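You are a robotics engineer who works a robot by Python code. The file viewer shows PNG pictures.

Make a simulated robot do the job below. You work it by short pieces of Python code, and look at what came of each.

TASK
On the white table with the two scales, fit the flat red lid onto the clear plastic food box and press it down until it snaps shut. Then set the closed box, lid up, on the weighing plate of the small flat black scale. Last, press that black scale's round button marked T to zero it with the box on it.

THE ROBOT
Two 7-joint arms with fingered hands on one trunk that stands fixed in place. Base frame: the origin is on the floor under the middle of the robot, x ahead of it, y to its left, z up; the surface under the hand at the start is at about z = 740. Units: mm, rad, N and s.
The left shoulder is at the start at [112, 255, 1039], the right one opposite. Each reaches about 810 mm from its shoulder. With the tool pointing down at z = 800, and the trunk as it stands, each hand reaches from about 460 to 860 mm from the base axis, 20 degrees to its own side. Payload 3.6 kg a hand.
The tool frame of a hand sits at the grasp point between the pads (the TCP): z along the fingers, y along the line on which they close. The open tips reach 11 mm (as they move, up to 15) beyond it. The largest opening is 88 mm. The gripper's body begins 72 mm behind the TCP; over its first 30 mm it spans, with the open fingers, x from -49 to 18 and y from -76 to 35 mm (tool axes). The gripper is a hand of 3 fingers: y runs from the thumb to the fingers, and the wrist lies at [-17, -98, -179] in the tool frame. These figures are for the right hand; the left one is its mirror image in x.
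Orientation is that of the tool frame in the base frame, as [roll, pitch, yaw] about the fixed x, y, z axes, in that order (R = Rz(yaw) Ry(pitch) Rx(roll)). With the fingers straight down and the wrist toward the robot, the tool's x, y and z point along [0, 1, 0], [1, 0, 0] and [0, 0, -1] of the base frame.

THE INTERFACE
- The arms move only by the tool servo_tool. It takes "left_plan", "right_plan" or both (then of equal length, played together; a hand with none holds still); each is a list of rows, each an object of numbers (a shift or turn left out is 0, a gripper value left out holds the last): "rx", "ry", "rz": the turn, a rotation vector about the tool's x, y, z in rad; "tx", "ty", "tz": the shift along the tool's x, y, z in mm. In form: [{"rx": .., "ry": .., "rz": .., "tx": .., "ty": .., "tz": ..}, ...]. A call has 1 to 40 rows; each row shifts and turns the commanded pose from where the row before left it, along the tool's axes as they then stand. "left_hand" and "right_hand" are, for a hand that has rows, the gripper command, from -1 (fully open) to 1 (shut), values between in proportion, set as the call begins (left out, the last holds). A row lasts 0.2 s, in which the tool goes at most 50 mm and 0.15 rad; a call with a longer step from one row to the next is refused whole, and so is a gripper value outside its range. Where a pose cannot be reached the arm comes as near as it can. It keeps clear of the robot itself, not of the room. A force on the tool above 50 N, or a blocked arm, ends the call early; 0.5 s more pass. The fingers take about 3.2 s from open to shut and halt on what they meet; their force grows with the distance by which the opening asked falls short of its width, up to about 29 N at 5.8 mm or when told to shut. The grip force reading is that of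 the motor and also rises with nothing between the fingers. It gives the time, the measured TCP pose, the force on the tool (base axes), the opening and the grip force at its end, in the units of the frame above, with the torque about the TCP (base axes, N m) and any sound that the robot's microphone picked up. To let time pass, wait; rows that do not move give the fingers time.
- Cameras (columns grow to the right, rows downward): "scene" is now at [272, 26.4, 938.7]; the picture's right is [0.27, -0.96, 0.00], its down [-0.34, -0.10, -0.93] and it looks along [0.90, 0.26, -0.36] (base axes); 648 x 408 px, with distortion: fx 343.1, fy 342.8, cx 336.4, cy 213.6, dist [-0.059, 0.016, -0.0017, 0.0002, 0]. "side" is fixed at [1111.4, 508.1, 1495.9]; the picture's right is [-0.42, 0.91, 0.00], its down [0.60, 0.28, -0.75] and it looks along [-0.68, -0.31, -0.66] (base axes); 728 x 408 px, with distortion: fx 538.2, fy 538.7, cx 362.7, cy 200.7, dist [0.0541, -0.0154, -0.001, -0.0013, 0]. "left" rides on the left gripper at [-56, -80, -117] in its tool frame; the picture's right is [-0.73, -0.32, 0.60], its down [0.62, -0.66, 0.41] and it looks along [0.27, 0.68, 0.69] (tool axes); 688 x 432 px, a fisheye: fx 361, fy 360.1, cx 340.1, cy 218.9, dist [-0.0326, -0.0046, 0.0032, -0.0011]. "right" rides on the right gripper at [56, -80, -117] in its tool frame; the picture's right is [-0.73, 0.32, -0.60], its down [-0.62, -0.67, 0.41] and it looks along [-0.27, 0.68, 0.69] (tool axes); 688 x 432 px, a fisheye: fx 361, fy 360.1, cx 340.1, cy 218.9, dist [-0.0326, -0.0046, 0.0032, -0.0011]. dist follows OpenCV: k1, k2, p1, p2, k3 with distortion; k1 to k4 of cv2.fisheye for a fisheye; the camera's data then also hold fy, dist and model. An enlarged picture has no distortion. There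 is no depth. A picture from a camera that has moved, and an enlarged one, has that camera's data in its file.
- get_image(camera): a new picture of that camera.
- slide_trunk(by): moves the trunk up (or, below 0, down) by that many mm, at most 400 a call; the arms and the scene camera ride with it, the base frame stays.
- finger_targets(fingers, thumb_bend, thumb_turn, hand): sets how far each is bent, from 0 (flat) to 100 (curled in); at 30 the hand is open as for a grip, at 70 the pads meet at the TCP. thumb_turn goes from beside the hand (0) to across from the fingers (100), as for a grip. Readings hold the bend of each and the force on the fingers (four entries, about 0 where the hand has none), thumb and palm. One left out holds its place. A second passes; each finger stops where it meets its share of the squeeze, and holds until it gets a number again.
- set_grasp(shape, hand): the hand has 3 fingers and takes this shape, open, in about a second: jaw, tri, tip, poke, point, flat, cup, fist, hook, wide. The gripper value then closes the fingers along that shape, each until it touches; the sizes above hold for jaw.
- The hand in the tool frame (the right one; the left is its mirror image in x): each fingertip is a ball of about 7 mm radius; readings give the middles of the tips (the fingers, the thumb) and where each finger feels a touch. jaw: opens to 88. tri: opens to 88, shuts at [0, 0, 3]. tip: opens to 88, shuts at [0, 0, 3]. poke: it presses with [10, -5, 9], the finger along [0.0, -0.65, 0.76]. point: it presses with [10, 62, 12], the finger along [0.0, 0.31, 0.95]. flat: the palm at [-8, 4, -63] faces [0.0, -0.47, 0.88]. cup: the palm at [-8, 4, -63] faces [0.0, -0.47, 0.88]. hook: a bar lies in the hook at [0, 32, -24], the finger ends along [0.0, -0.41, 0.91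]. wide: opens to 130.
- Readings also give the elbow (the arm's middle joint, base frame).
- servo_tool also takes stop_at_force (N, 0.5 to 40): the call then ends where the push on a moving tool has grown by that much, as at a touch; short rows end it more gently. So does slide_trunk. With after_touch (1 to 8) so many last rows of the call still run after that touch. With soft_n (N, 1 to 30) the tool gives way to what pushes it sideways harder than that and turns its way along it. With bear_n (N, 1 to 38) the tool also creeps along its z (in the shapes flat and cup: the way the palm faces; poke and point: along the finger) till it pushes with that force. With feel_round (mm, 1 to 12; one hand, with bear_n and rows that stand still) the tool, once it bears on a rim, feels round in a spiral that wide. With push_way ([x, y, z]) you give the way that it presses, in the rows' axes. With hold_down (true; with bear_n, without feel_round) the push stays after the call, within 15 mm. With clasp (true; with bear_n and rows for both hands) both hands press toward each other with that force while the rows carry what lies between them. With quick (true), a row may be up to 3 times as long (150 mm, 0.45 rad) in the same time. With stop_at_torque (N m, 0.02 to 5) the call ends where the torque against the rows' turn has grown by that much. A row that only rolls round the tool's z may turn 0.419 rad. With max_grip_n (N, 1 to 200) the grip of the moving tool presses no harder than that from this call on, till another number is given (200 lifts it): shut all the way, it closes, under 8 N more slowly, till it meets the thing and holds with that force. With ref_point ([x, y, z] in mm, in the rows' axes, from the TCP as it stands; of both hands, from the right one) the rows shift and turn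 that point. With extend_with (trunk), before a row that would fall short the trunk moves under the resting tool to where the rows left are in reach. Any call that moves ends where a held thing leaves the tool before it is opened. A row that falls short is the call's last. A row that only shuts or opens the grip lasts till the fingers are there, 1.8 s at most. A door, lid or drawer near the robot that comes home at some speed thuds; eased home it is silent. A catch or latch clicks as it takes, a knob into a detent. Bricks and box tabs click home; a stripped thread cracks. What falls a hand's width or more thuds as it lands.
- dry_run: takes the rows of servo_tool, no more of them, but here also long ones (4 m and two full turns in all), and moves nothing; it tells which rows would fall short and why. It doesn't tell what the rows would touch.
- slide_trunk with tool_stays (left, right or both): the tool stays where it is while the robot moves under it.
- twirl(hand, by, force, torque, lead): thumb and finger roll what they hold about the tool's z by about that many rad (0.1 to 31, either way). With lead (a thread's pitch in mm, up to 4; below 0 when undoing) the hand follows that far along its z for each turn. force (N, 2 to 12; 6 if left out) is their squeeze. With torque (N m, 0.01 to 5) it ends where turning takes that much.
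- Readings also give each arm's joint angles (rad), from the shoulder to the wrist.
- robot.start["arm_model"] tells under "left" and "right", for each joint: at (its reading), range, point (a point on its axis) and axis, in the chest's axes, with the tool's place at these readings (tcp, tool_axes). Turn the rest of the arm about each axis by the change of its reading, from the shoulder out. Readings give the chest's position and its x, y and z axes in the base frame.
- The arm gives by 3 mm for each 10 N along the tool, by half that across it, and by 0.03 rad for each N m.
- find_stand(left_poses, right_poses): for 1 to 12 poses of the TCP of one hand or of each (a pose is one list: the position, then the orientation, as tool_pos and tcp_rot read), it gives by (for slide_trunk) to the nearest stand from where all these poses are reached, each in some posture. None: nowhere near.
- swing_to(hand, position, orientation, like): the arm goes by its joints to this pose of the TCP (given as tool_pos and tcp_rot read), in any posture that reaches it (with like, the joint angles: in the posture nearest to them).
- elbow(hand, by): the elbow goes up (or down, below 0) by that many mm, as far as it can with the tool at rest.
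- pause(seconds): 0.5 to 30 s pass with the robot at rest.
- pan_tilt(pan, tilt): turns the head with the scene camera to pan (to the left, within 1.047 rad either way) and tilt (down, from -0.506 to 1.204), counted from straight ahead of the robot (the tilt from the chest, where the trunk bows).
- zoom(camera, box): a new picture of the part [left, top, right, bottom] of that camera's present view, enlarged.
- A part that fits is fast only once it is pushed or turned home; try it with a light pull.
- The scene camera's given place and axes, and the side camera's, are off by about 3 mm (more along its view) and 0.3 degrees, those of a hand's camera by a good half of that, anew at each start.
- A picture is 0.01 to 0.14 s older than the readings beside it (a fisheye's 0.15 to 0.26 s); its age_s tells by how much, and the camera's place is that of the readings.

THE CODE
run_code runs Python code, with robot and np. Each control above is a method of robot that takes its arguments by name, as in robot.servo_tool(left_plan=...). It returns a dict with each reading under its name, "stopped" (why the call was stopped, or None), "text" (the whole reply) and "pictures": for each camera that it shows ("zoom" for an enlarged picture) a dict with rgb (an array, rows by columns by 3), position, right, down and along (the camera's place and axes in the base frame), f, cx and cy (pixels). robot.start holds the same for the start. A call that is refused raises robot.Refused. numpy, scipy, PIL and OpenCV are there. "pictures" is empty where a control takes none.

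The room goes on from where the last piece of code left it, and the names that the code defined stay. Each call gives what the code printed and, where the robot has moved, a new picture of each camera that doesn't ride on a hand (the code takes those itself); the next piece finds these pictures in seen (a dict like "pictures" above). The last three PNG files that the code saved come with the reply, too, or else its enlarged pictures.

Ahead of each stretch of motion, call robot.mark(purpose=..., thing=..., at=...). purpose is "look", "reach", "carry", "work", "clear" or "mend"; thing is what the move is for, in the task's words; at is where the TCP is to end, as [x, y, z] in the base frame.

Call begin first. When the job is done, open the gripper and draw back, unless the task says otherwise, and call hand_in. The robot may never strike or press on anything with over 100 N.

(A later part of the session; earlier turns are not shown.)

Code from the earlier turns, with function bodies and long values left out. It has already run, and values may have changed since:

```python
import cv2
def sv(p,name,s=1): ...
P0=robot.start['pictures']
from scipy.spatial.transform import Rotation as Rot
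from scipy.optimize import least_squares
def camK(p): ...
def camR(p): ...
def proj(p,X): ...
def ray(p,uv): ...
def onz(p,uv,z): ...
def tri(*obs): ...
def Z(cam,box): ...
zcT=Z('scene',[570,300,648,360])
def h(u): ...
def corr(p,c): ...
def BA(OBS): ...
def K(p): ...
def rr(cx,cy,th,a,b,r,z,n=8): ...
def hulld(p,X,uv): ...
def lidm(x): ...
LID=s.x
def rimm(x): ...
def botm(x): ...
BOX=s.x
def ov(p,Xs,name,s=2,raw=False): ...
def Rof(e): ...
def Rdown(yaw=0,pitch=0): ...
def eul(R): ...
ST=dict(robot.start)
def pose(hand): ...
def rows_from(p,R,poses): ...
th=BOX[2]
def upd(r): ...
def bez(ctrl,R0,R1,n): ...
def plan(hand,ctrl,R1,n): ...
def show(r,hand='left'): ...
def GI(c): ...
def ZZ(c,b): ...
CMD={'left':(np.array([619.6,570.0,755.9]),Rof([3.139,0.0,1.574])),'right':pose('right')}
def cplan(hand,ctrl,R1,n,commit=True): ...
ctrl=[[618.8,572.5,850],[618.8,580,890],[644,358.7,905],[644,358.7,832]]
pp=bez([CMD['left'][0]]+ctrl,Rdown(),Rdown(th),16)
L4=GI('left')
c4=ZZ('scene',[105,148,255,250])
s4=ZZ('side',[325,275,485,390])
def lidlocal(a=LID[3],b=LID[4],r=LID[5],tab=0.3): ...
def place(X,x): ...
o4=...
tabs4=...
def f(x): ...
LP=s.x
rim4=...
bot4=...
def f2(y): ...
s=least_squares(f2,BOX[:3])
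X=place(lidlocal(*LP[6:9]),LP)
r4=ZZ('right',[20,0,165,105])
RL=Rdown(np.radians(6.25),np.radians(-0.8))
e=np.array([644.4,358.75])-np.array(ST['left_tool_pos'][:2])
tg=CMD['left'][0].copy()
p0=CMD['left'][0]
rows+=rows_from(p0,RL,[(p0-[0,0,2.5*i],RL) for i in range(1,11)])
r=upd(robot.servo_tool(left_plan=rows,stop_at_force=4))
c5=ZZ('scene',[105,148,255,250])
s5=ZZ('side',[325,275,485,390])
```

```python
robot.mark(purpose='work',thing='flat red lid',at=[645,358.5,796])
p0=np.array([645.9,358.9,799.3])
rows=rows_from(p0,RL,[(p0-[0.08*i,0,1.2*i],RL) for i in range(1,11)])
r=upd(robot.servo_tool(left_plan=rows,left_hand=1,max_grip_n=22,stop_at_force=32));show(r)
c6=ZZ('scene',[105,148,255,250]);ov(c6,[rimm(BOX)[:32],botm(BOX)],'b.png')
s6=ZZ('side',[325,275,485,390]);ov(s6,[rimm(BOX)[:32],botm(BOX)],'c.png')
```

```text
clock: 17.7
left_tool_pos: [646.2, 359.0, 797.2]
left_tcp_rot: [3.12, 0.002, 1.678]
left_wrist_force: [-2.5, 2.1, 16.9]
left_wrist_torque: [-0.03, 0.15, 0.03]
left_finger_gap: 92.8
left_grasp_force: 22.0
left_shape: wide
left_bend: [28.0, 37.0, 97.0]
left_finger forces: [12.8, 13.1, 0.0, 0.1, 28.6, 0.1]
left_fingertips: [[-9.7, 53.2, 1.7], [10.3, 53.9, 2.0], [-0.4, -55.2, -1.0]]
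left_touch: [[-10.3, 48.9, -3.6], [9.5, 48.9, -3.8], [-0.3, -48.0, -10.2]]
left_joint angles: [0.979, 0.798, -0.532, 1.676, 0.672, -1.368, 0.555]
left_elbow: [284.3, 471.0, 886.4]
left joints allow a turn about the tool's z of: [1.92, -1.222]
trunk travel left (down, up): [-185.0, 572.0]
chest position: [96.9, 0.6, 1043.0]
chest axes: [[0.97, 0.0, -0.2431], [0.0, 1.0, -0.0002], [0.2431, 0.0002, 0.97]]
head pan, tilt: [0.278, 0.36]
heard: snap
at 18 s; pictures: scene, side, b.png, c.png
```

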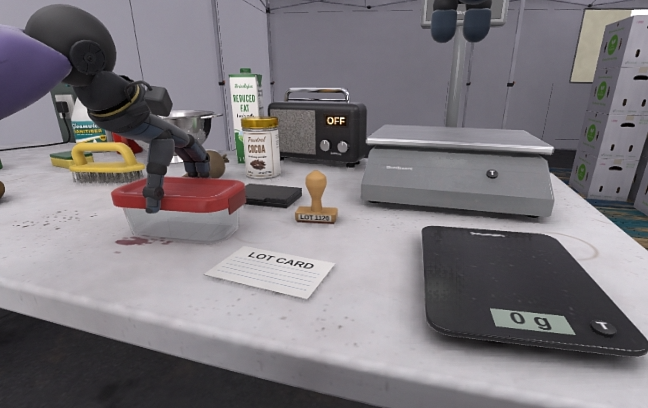

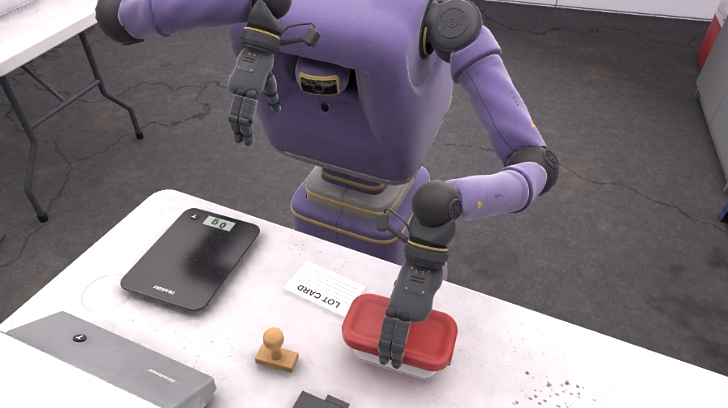

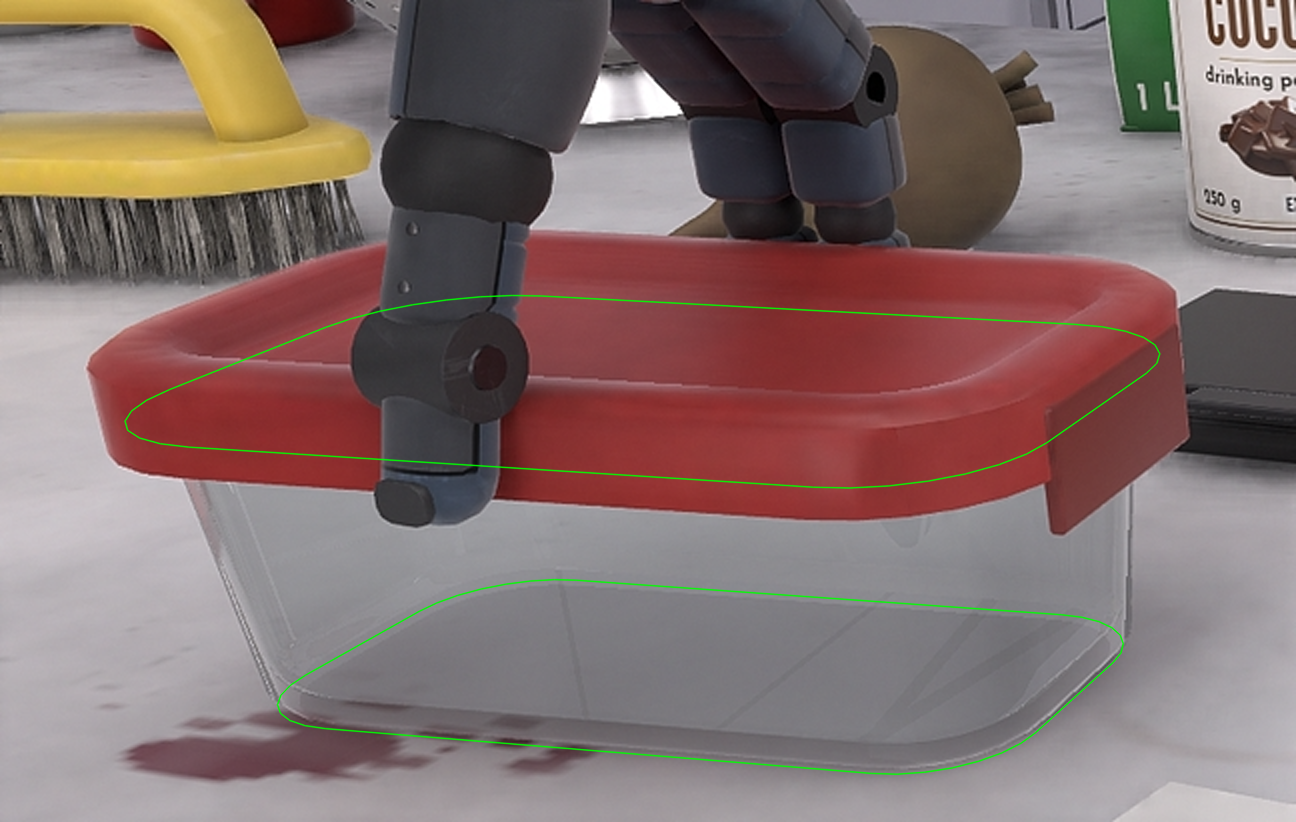

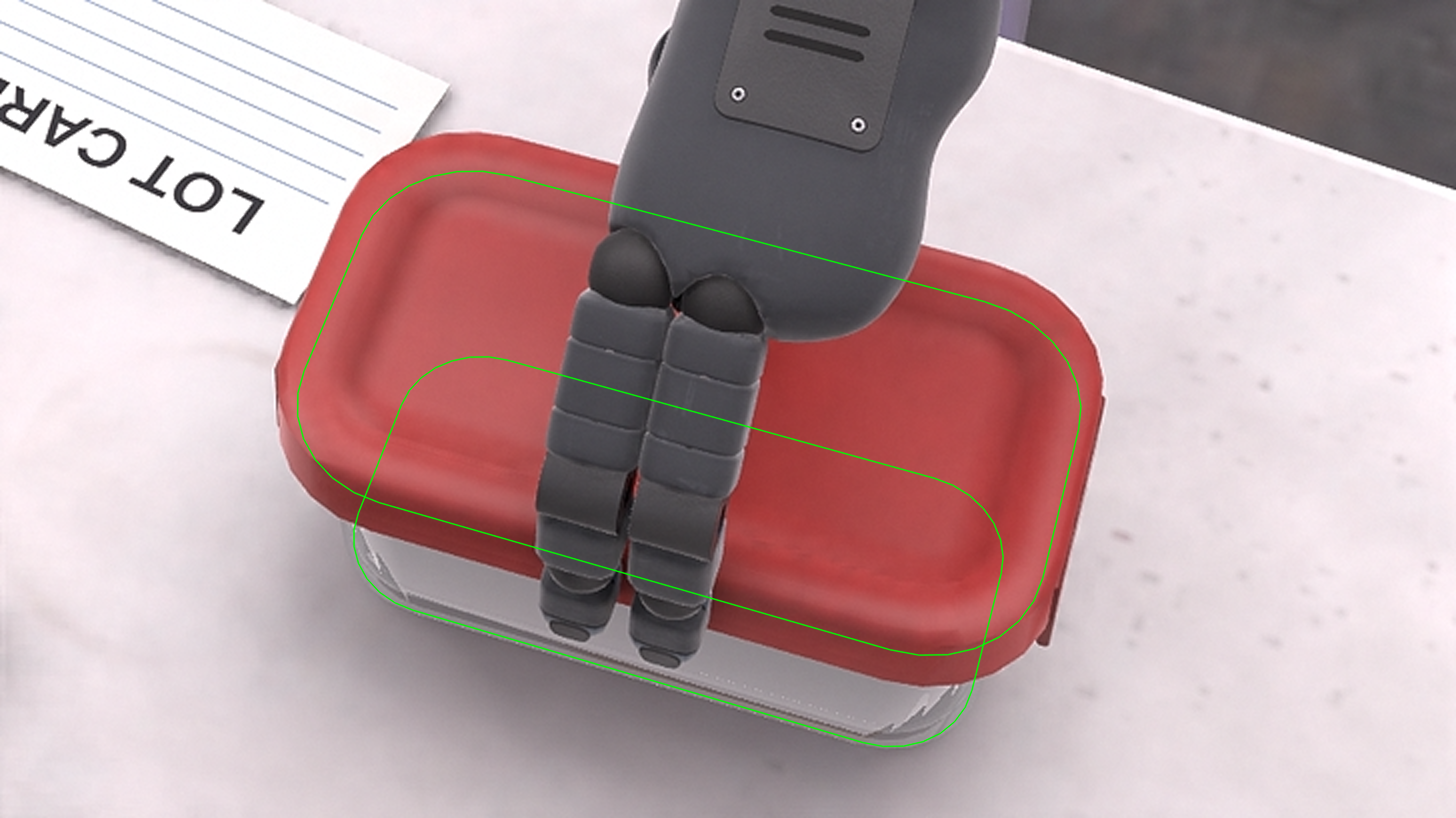

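```python
CMD['left']=(np.array([645.1,358.9,787.3]),RL)
robot.mark(purpose='carry',thing='closed food box',at=[636,-53,815])
r=upd(robot.servo_tool(left_plan=cplan('left',[[645.5,358.9,820]],RL,6)));show(r)
c7=ZZ('scene',[105,138,265,250]);sv(c7,'b.png',2)
print('stamp',tri((K(P0['scene']),(316,179)),(K(P0['side']),(273,336))))
RS=Rdown(np.radians(4.0),np.radians(-0.9))
lp=cplan('left',[[640,345,865],[615,150,855],[636,-53,870],[636,-53,828]],RS,18,False)
rp=cplan('right',[[470,-120,960],[470,-200,880]],Rdown(),12,False)+[{'tz':0}]*6
print(robot.dry_run(left_plan=lp,right_plan=rp)['text'])
```

```text
clock: 19.3
left_tool_pos: [644.3, 358.0, 819.5]
left_tcp_rot: [3.127, 0.001, 1.678]
left_wrist_force: [-0.2, -0.8, -0.3]
left_wrist_torque: [0.02, -0.02, 0.03]
left_finger_gap: 84.9
left_grasp_force: 22.5
left_shape: wide
left_bend: [28.0, 36.0, 97.0]
left_finger forces: [18.2, 13.8, 0.0, 0.0, 31.1, 0.0]
left_fingertips: [[-9.6, 54.4, 1.6], [10.0, 54.3, 1.6], [-1.0, -53.5, 0.0]]
left_touch: [[-9.7, 51.5, -3.3], [10.2, 49.5, -2.5], [-0.5, -47.3, -7.3]]
left_joint angles: [1.025, 0.801, -0.522, 1.695, 0.696, -1.433, 0.55]
left_elbow: [290.7, 464.6, 896.7]
left joints allow a turn about the tool's z of: [1.92, -1.047]
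trunk travel left (down, up): [-185.0, 572.0]
chest position: [98.6, 1.6, 1042.1]
chest axes: [[0.9695, -0.0003, -0.2449], [0.0, 1.0, -0.001], [0.2449, 0.001, 0.9695]]
head pan, tilt: [0.278, 0.36]
stamp (array([737.9, 192.1, 806.5]), [0.3, 0.3])
every row is in reach
left fingertips at the last pose, as now bent (base frame): [[691.0, -59.0, 827.0], [690.0, -39.0, 827.0], [582.0, -58.0, 827.0]]
right fingertips at the last pose, as now bent (base frame): [[520.0, -191.0, 878.0], [520.0, -211.0, 878.0], [418.0, -201.0, 880.0]]
at 19 s; pictures: scene, side, b.png
```

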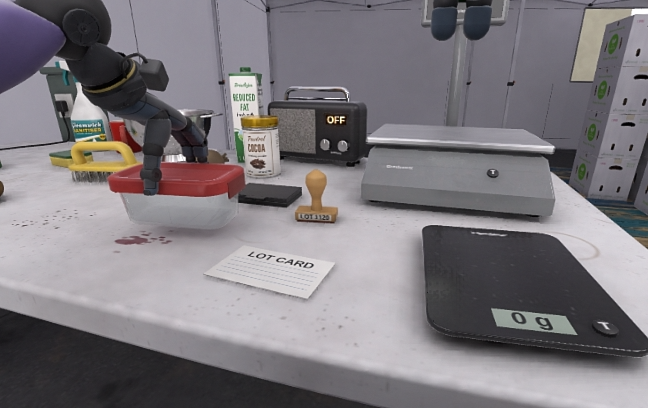

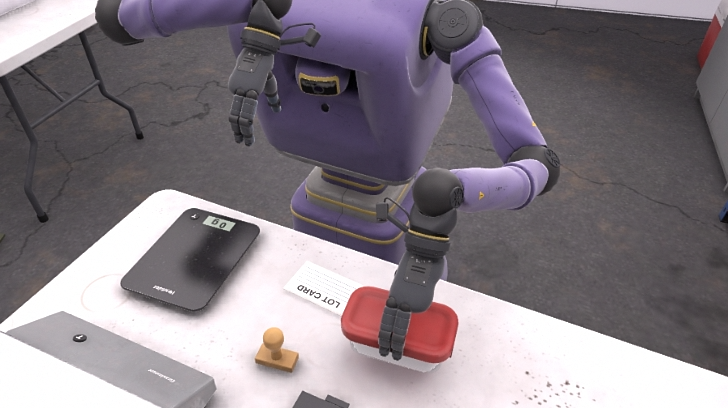

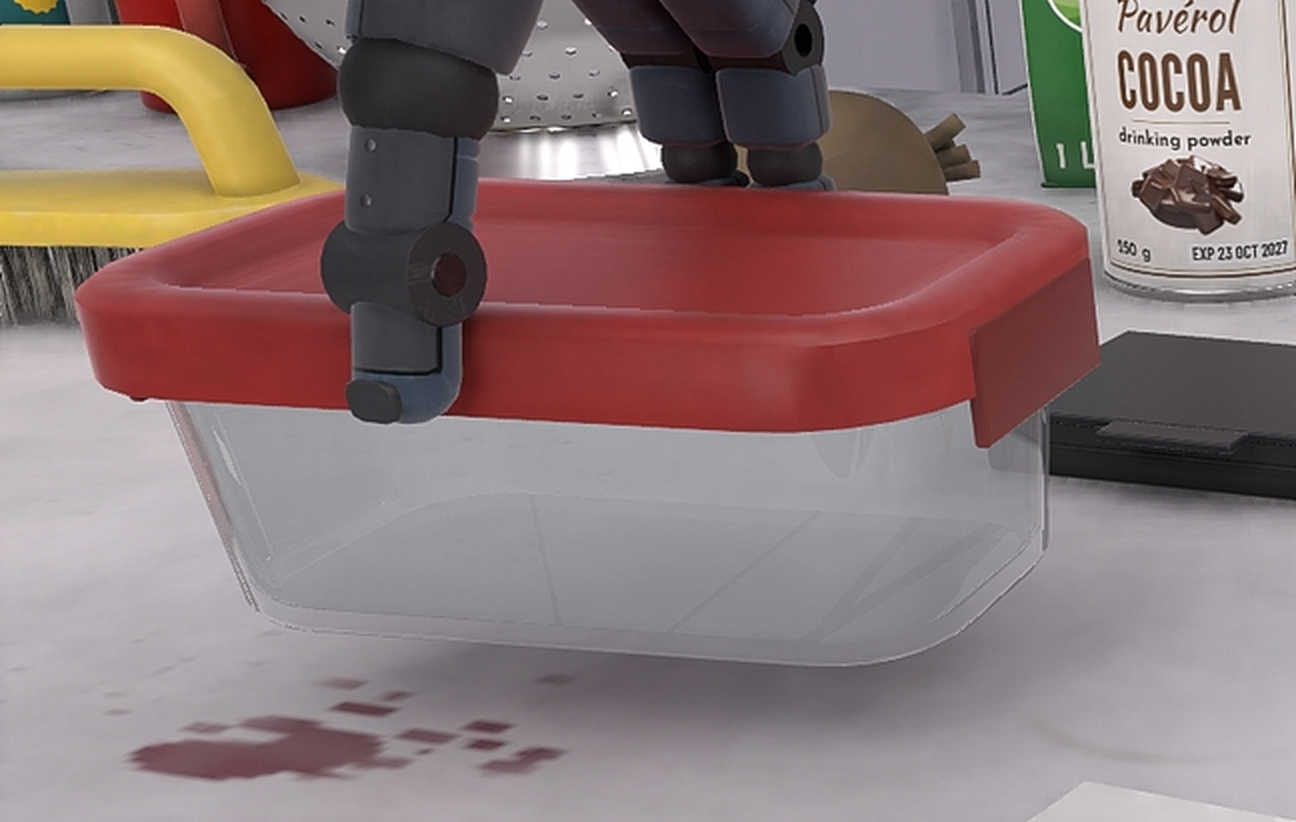

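```python
L7=GI('left')
def red(p):
    a=p['rgb'].astype(int);return ((a[...,0]-a[...,1]>35)&(a[...,0]>1.6*a[...,1])).astype(np.uint8)
im=cv2.resize(L7['rgb'],None,fx=2,fy=2,interpolation=cv2.INTER_CUBIC)
cs,_=cv2.findContours(cv2.resize(red(L4),None,fx=2,fy=2),cv2.RETR_EXTERNAL,cv2.CHAIN_APPROX_NONE)
cv2.drawContours(im,cs,-1,(0,255,0),1);sv(im,'a.png')
o7=[(c7,[(75,293),(92,375),(115,393),(250,405),(550,421),(700,430),(790,432),(880,421),(960,403),(1087,228),(1055,208),(1000,199),(880,194),(600,183),(300,199),(200,229),(115,260)])]
s7=ZZ('side',[325,275,485,390])
s=least_squares(lambda x:np.r_[np.concatenate([hulld(K(p),place(lidlocal(),x),h(u)) for p,u in o7]),(x[0]-644)*3,(x[5]-.109)*300],[644,358,812,0,0,th]);print(s.x,np.degrees(s.x[3:]),s.fun)
X=place(lidlocal(),s.x);Xb=place(rr(0,0,0,*BOX[8:11],-49.3),s.x)
ov(c7,[X[:32],X[64:],Xb],'b.png');ov(s7,[X[:32],X[64:],Xb],'c.png')
```

```text
[643.91 356.76 812.26  -0.    -0.02   0.11] [-0.09 -0.98  6.31] [-0.31  0.46  0.48  0.3  -0.2   0.05 -0.08 -0.75  0.66  0.64 -0.22 -0.05 -0.12 -0.21 -0.02  0.93  0.   -0.27  0.35]
at 19 s; pictures: a.png, b.png, c.png
```

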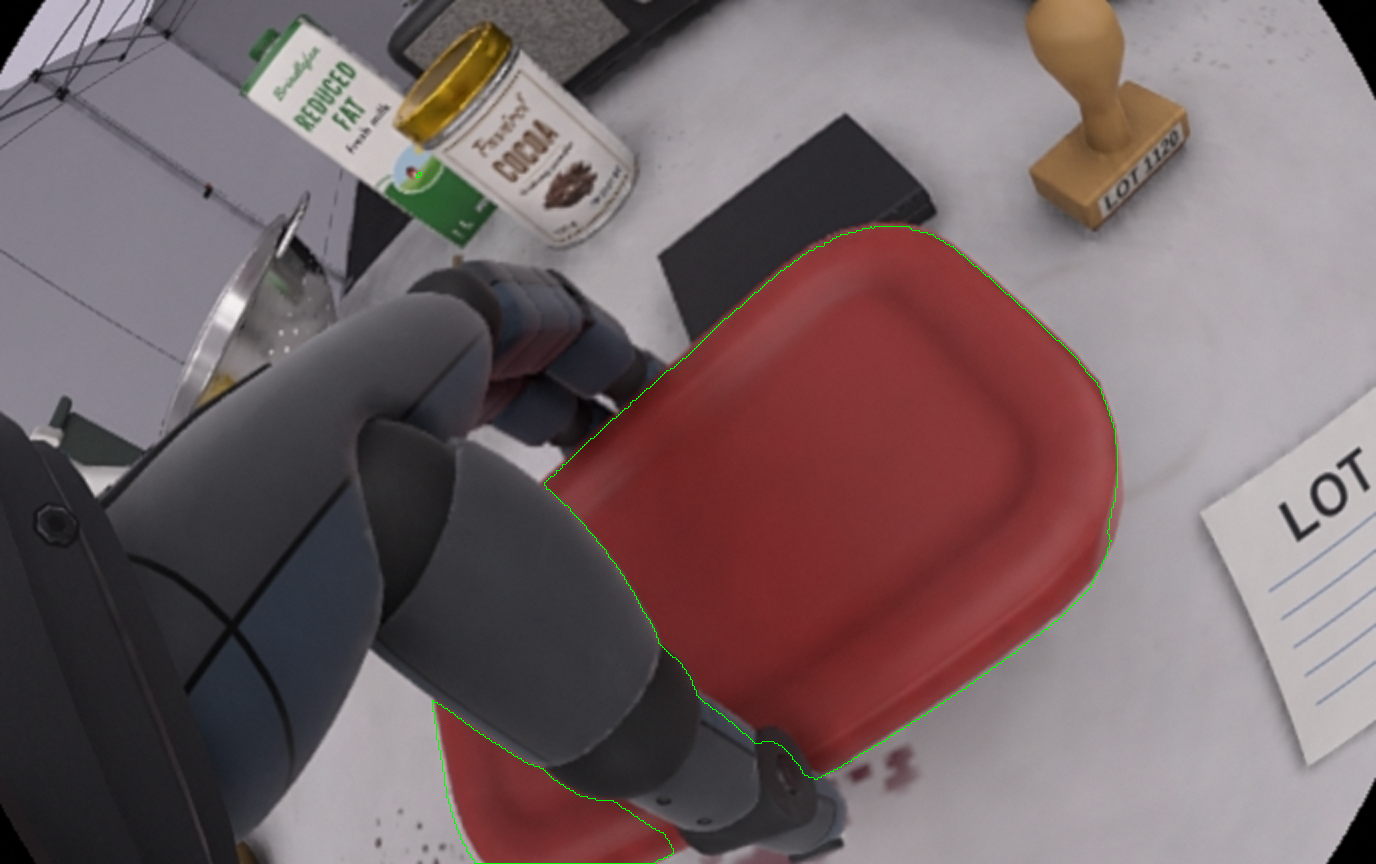

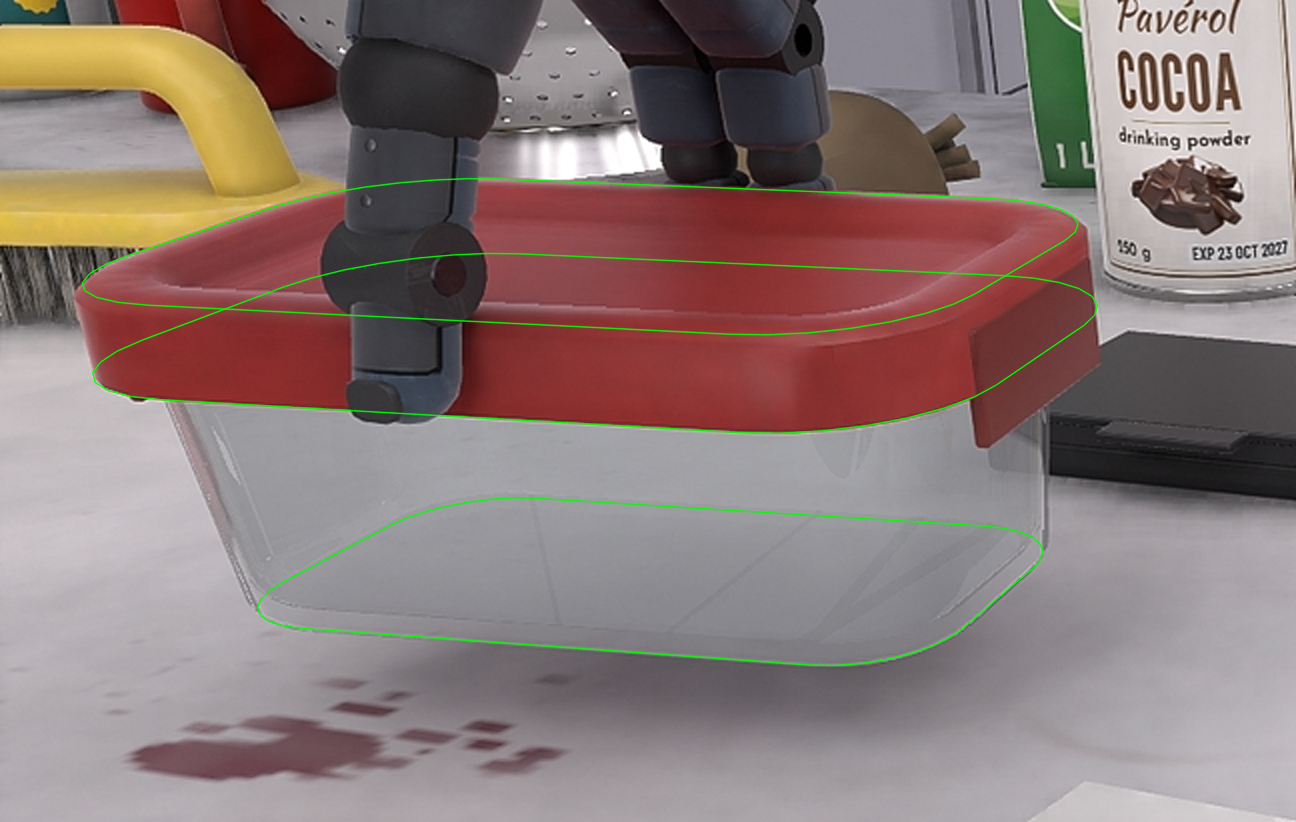

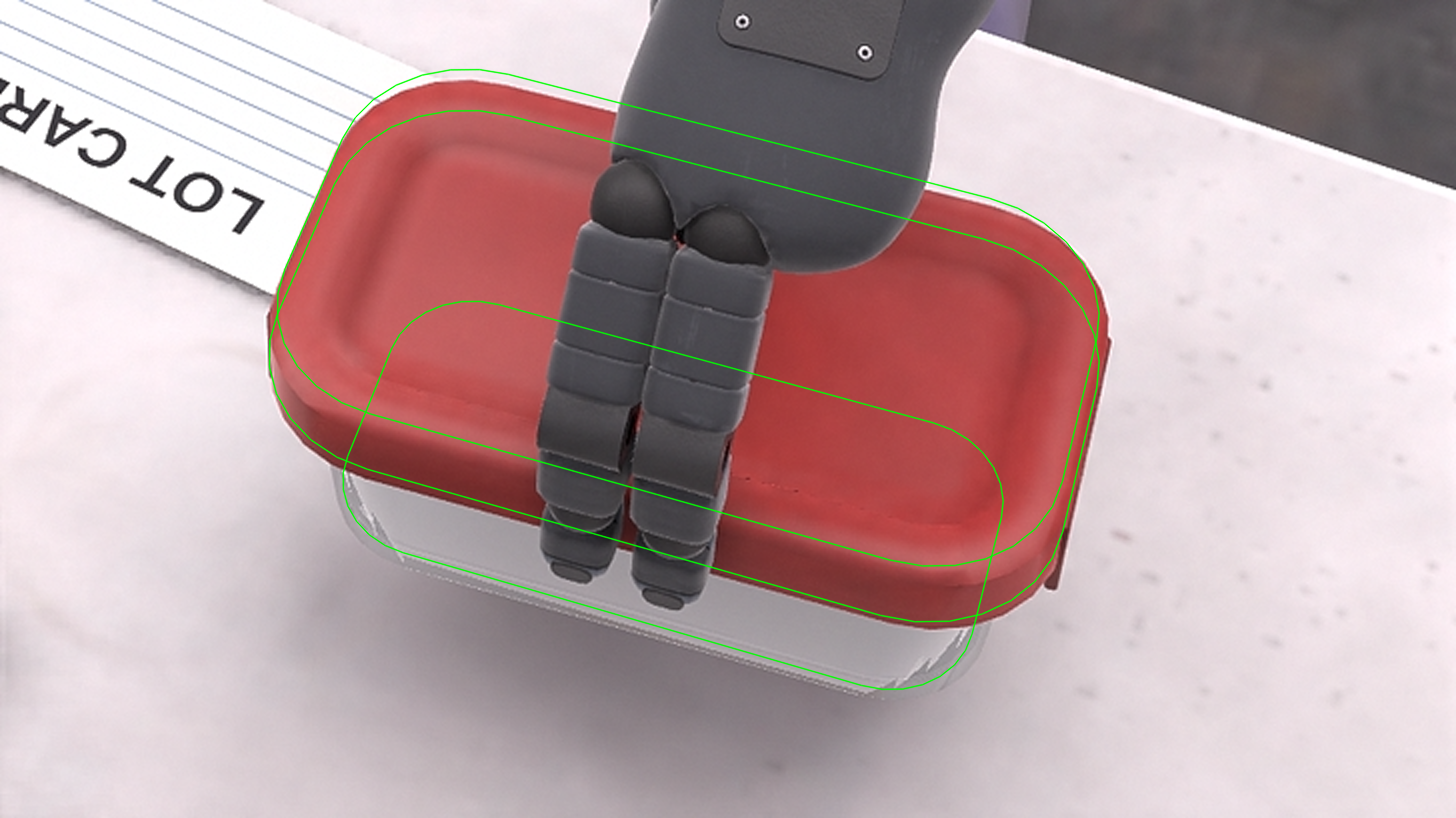

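```python
RS=Rdown(np.radians(4.0),0)
lp=cplan('left',[[640,345,865],[615,150,855],[634,-53,870],[634,-53,828]],RS,18)
rp=cplan('right',[[470,-120,960],[470,-200,880]],Rdown(),12)+[{'tz':0}]*6
r=upd(robot.servo_tool(left_plan=lp,right_plan=rp));print(r['text'])
c8=ZZ('scene',[380,130,648,365]);sv(c8,'b.png',2)
s8=ZZ('side',[90,150,310,330]);sv(s8,'c.png',2)
```

```text
clock: 24.0
left_tool_pos: [633.9, -53.4, 827.8]
left_tcp_rot: [3.14, 0.001, 1.641]
left_wrist_force: [0.9, 0.4, -0.3]
left_wrist_torque: [0.0, 0.01, 0.02]
left_finger_gap: 84.9
left_grasp_force: 22.3
left_shape: wide
left_bend: [28.0, 36.0, 97.0]
left_finger forces: [17.4, 15.7, 0.1, 0.0, 32.2, 0.1]
left_fingertips: [[-9.6, 54.4, 1.6], [10.0, 54.3, 1.6], [0.3, -52.8, 0.2]]
left_touch: [[-10.7, 49.7, -3.6], [9.6, 49.7, -2.2], [-0.5, -47.4, -6.6]]
left_joint angles: [1.511, -0.031, -1.244, 1.302, 0.557, -1.592, 1.229]
left_elbow: [414.6, 217.7, 956.2]
right_tool_pos: [469.6, -202.4, 882.6]
right_tcp_rot: [-3.141, 0.0, 1.571]
right_wrist_force: [0.2, -0.2, 0.1]
right_wrist_torque: [0.01, 0.0, -0.01]
right_finger_gap: 87.5
right_grasp_force: 0.1
right_shape: jaw
right_bend: [30.0, 30.0, 97.0]
right_finger forces: [0.0, 0.1, 0.0, 0.0, 0.0, 0.0]
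right_fingertips: [[9.9, 51.3, 3.4], [-9.6, 51.1, 3.2], [-0.1, -51.2, 0.9]]
right_joint angles: [1.894, 0.995, -1.553, 2.452, -2.122, 1.52, -1.674]
right_elbow: [304.5, -500.0, 1057.4]
left joints allow a turn about the tool's z of: [1.92, -0.873]
right joints allow a turn about the tool's z of: [5.236, -0.873]
trunk travel left (down, up): [-185.0, 572.0]
chest position: [97.5, -0.6, 1044.0]
chest axes: [[0.9696, 0.0002, -0.2446], [0.0, 1.0, 0.001], [0.2446, -0.001, 0.9696]]
head pan, tilt: [0.278, 0.36]
at 24 s; pictures: scene, side, b.png, c.png
```

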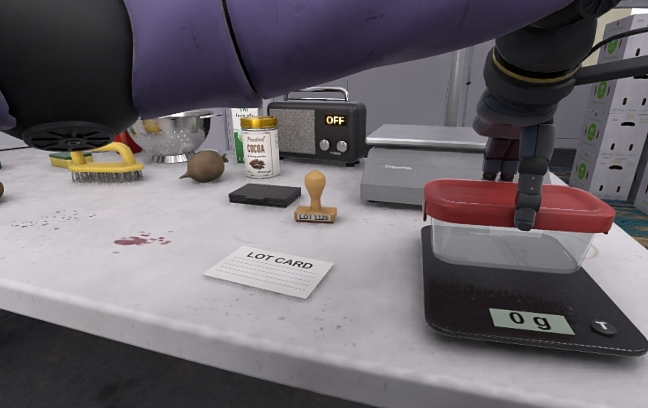

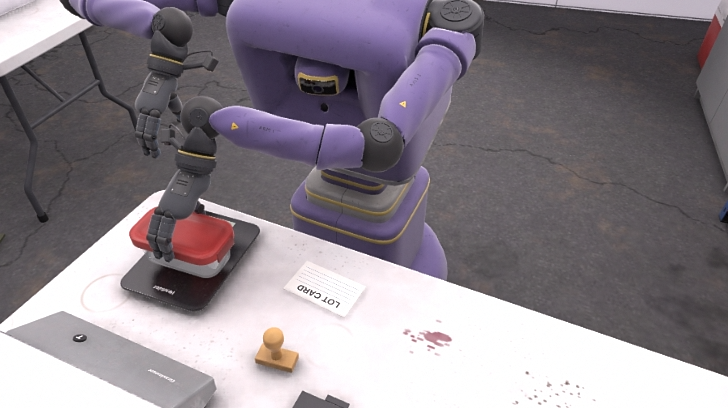

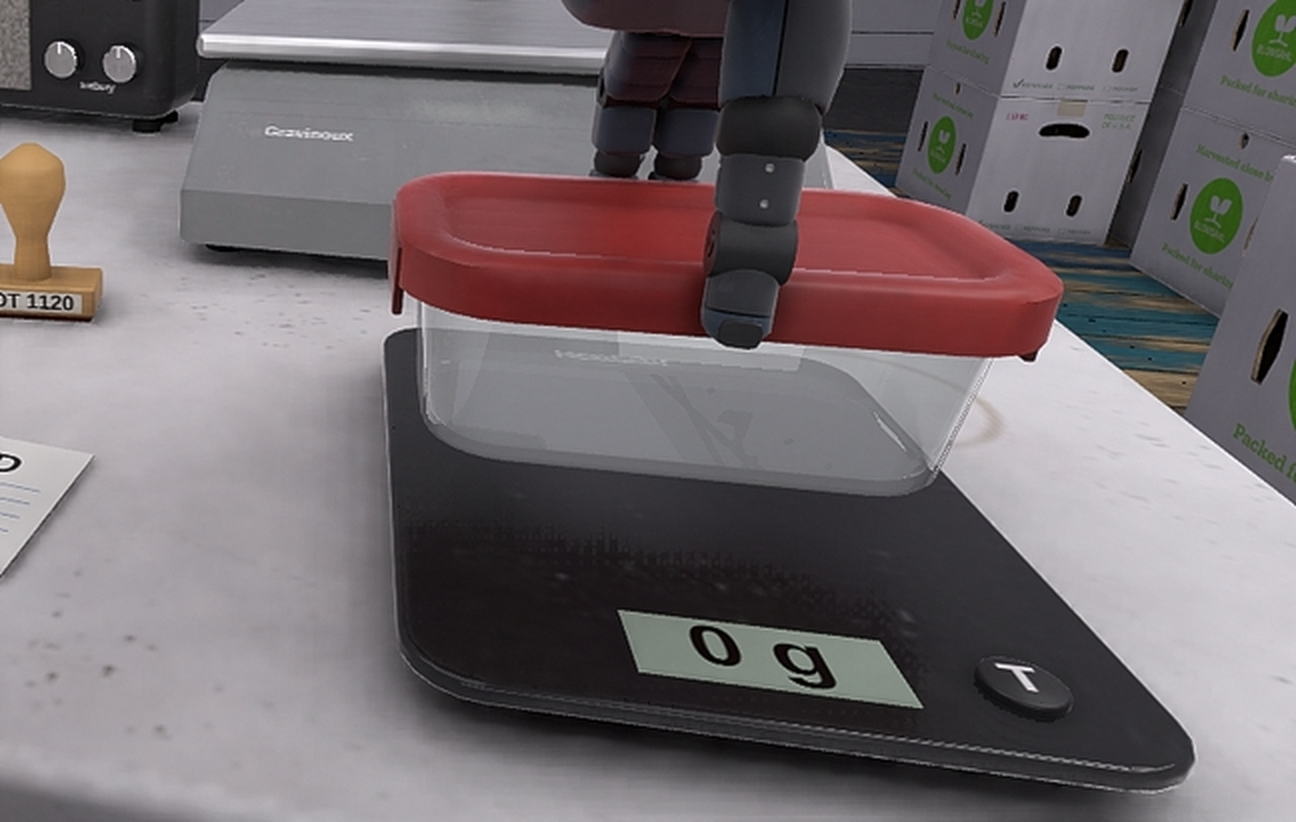

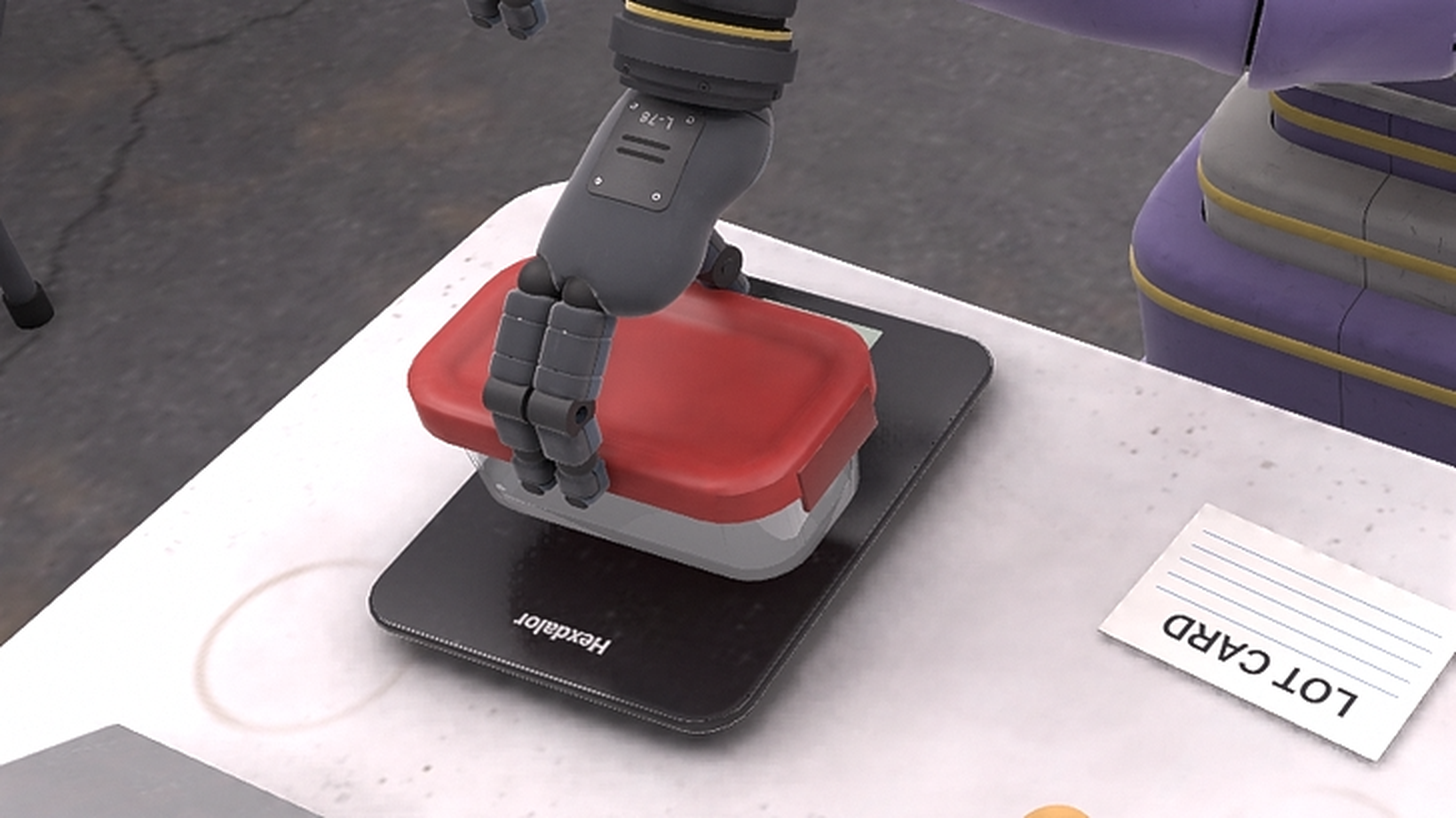

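```python
p0=CMD['left'][0]
zs=[824,821,819,817.5,816,814.5,813,811.5]
rows=rows_from(p0,RS,[(np.array([634,-54,z]),RS) for z in zs])
r=upd(robot.servo_tool(left_plan=rows,stop_at_force=2.5));show(r)
c9=ZZ('scene',[380,130,648,365]);sv(c9,'b.png',2)
```

```text
clock: 25.8
left_tool_pos: [634.6, -54.4, 819.7]
left_tcp_rot: [-3.141, 0.001, 1.641]
left_wrist_force: [-0.3, 0.2, -0.4]
left_wrist_torque: [0.01, 0.04, -0.01]
left_finger_gap: 84.9
left_grasp_force: 22.5
left_shape: wide
left_bend: [28.0, 36.0, 97.0]
left_finger forces: [16.6, 16.4, 0.0, 0.1, 32.1, 0.0]
left_fingertips: [[-9.6, 54.4, 1.6], [10.0, 54.3, 1.6], [0.3, -52.8, 0.2]]
left_touch: [[-9.8, 50.9, -2.7], [10.1, 50.9, -3.1], [-0.5, -47.2, -7.2]]
left_joint angles: [1.538, -0.024, -1.311, 1.29, 0.602, -1.552, 1.271]
left_elbow: [410.6, 221.2, 962.3]
left joints allow a turn about the tool's z of: [1.745, -0.873]
trunk travel left (down, up): [-185.0, 572.0]
chest position: [97.6, -0.7, 1043.8]
chest axes: [[0.9696, 0.0002, -0.2448], [0.0, 1.0, 0.001], [0.2448, -0.001, 0.9696]]
head pan, tilt: [0.278, 0.36]
stopped in row 6 (left hand): the force on the tool changed by as much as was asked; the commanded pose now lies on the row's line, as far along as the tool got
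at 26 s; pictures: scene, side, b.png
```

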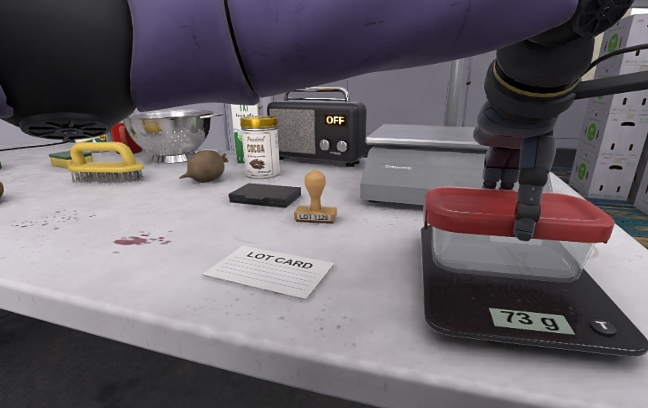

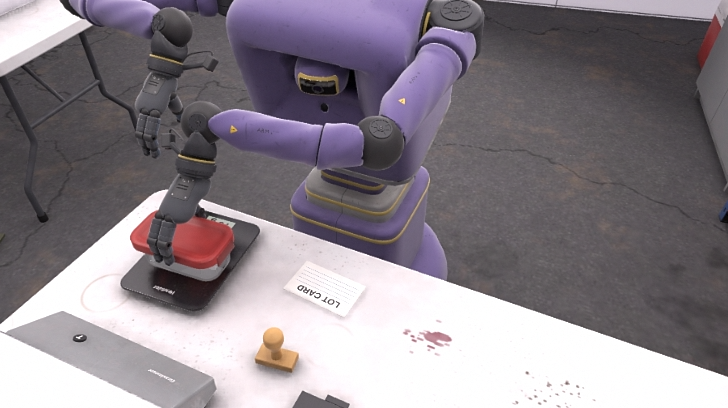

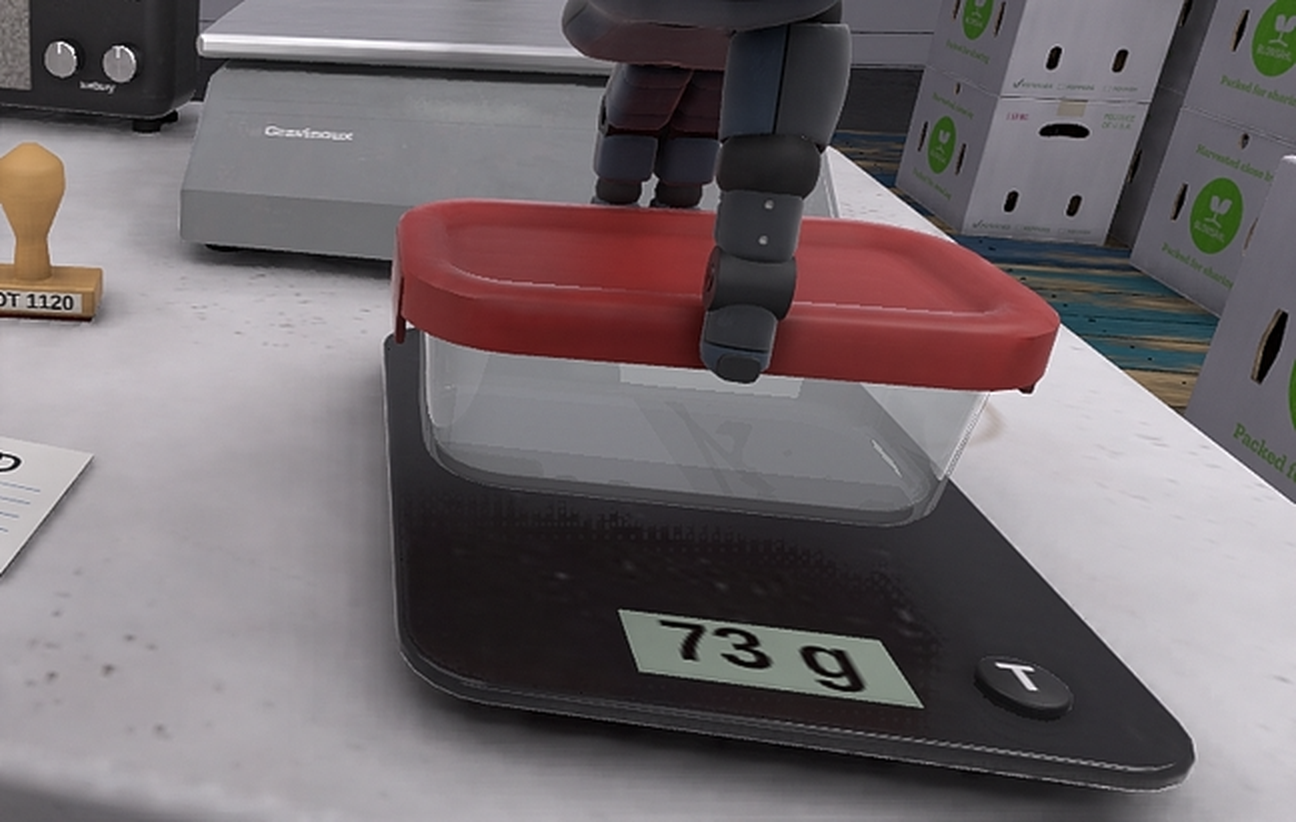

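```python
s9=ZZ('side',[110,190,270,315]);c9=ZZ('scene',[405,170,648,350])
def autofit(pics,x0):
    x=np.array(x0,float)
    pts=[]
    for p in pics:
        cs,_=cv2.findContours(red(p),cv2.RETR_EXTERNAL,cv2.CHAIN_APPROX_NONE)
        pts.append(np.concatenate([c[:,0] for c in cs if len(c)>80]).astype(float))
    for thr in (12,5,2.5):
        sel=[u[np.abs(hulld(K(p),place(lidlocal(),x),u))<thr] for p,u in zip(pics,pts)]
        s=least_squares(lambda x:np.concatenate([hulld(K(p),place(lidlocal(),x),u)+.5 for p,u in zip(pics,sel)]),x,loss='soft_l1',f_scale=.7);x=s.x
    print(x[:3],np.degrees(x[3:]),len(s.fun),s.fun.std());return x
x=autofit([s9,c9],[634,-55,811,0,0,.07])
X=place(lidlocal(),x);Xb=place(rr(0,0,0,*BOX[8:11],-49.3),x);print(Xb[:,2].min(),Xb[:,2].max())
ov(c9,[X[:32],X[64:],Xb],'b.png');ov(s9,[X[:32],X[64:],Xb],'c.png')
```

```text
[634.5  -54.4  809.92] [-0.08  0.22  3.82] 1335 0.6992126807193498
760.410793173261 760.8303134026105
at 26 s; pictures: b.png, c.png
```

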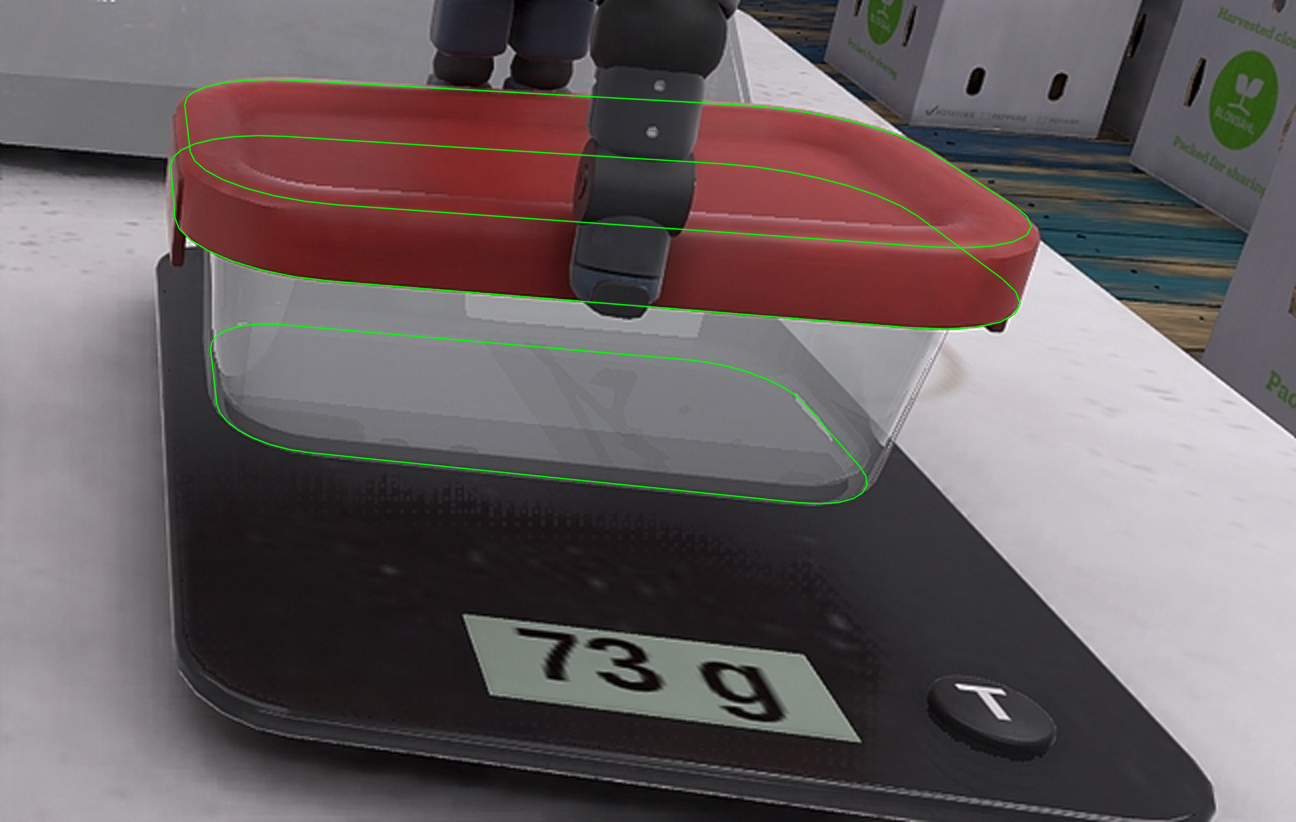

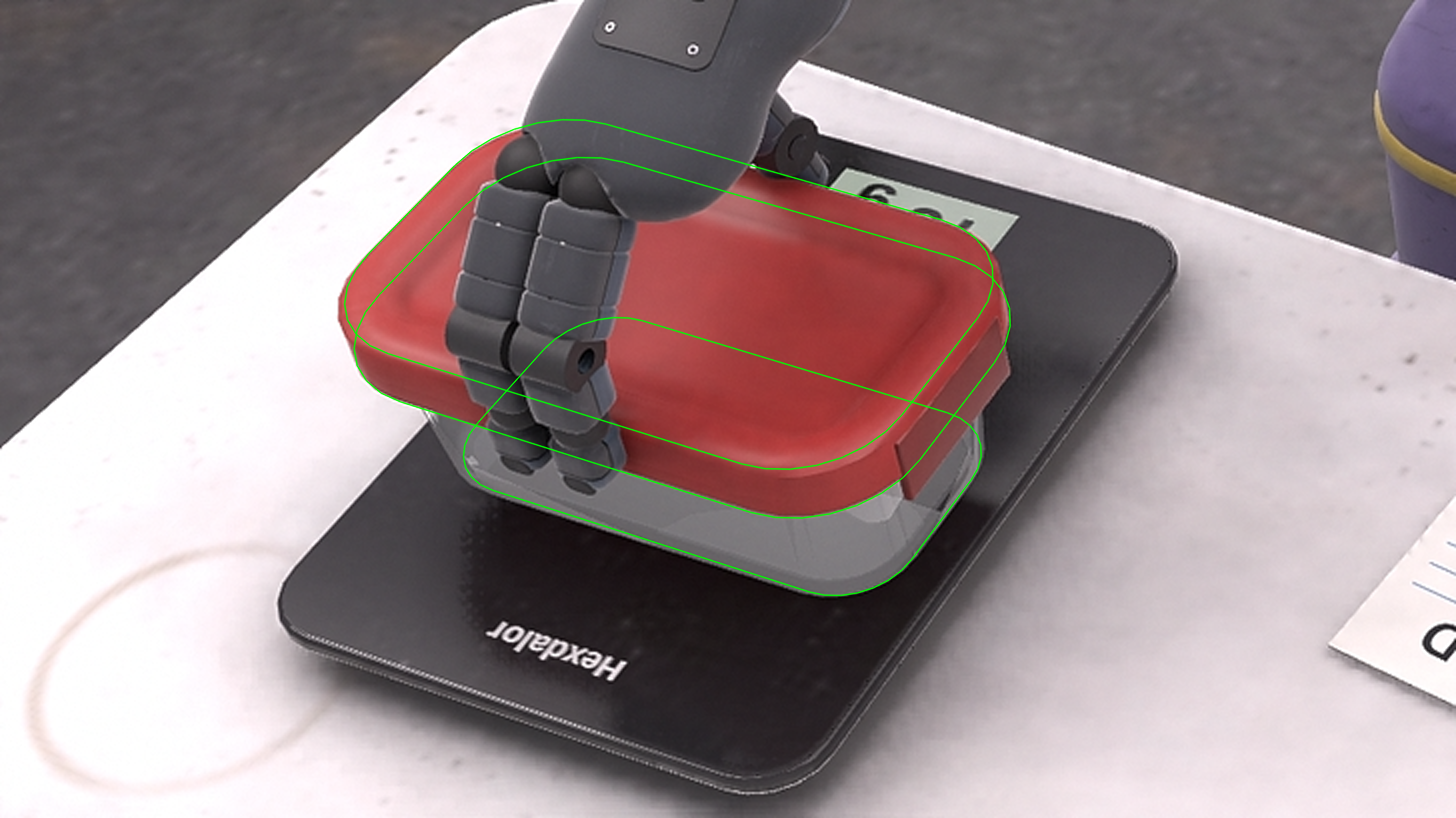

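```python
CMD['left']=(np.array([634,-54,819.5]),RS)
robot.mark(purpose='clear',thing='closed food box',at=[560,230,930])
r=upd(robot.servo_tool(left_plan=[{'tz':0}],left_hand=-0.9));print(ST['left_finger_gap'],ST['left_finger forces'],ST['left_fingertips'])
if ST['left_finger_gap']>112:
    r=upd(robot.servo_tool(left_plan=cplan('left',[[634,-54,910],[630,-40,930],[560,230,930]],Rdown(),13)));show(r)
c10=ZZ('scene',[405,170,648,350]);sv(c10,'b.png',2)
e=onz(K(zcT),h([(393,335),(420,290),(490,277),(580,292),(670,328),(735,380),(767,430),(745,472),(680,481),(590,465),(500,430),(430,385)]),761.0)
A=np.c_[2*e[:,:2],np.ones(len(e))];c=np.linalg.lstsq(A,(e[:,:2]**2).sum(1),rcond=None)[0];print(c[:2],np.sqrt(c[2]+c[0]**2+c[1]**2));BT=np.r_[c[:2],761.4]
R10=GI('right');ov(R10,[rr(BT[0],BT[1],0,9,9,9,BT[2])],'a.png')
```

```text
125.6 [0.1, 0.0, 0.0, 0.0, 0.0, 0.0] [[-9.5, 69.1, -9.5], [9.5, 68.0, -8.8], [0.2, -70.8, -11.4]]
clock: 30.8
left_tool_pos: [559.5, 229.7, 928.5]
left_tcp_rot: [3.136, -0.001, 1.574]
left_wrist_force: [-0.2, 0.1, 0.1]
left_wrist_torque: [-0.02, 0.0, 0.01]
left_finger_gap: 124.8
left_grasp_force: 0.0
left_shape: wide
left_bend: [17.0, 0.0, 100.0]
left_finger forces: [0.0, 0.0, 0.1, 0.0, 0.0, 0.0]
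left_fingertips: [[-10.3, 69.1, -8.1], [10.3, 69.1, -7.6], [0.1, -69.2, -10.8]]
left_joint angles: [1.56, 0.883, -1.014, 2.094, 1.009, -1.655, 1.03]
left_elbow: [324.7, 481.2, 999.2]
left joints allow a turn about the tool's z of: [3.665, -2.443]
trunk travel left (down, up): [-185.0, 572.0]
chest position: [96.1, -1.1, 1042.8]
chest axes: [[0.9696, 0.0, -0.2447], [0.0, 1.0, 0.0], [0.2447, 0.0, 0.9696]]
head pan, tilt: [0.278, 0.36]
[ 536.52 -117.85] 9.3353217851579
at 31 s; pictures: scene, side, b.png, a.png
```

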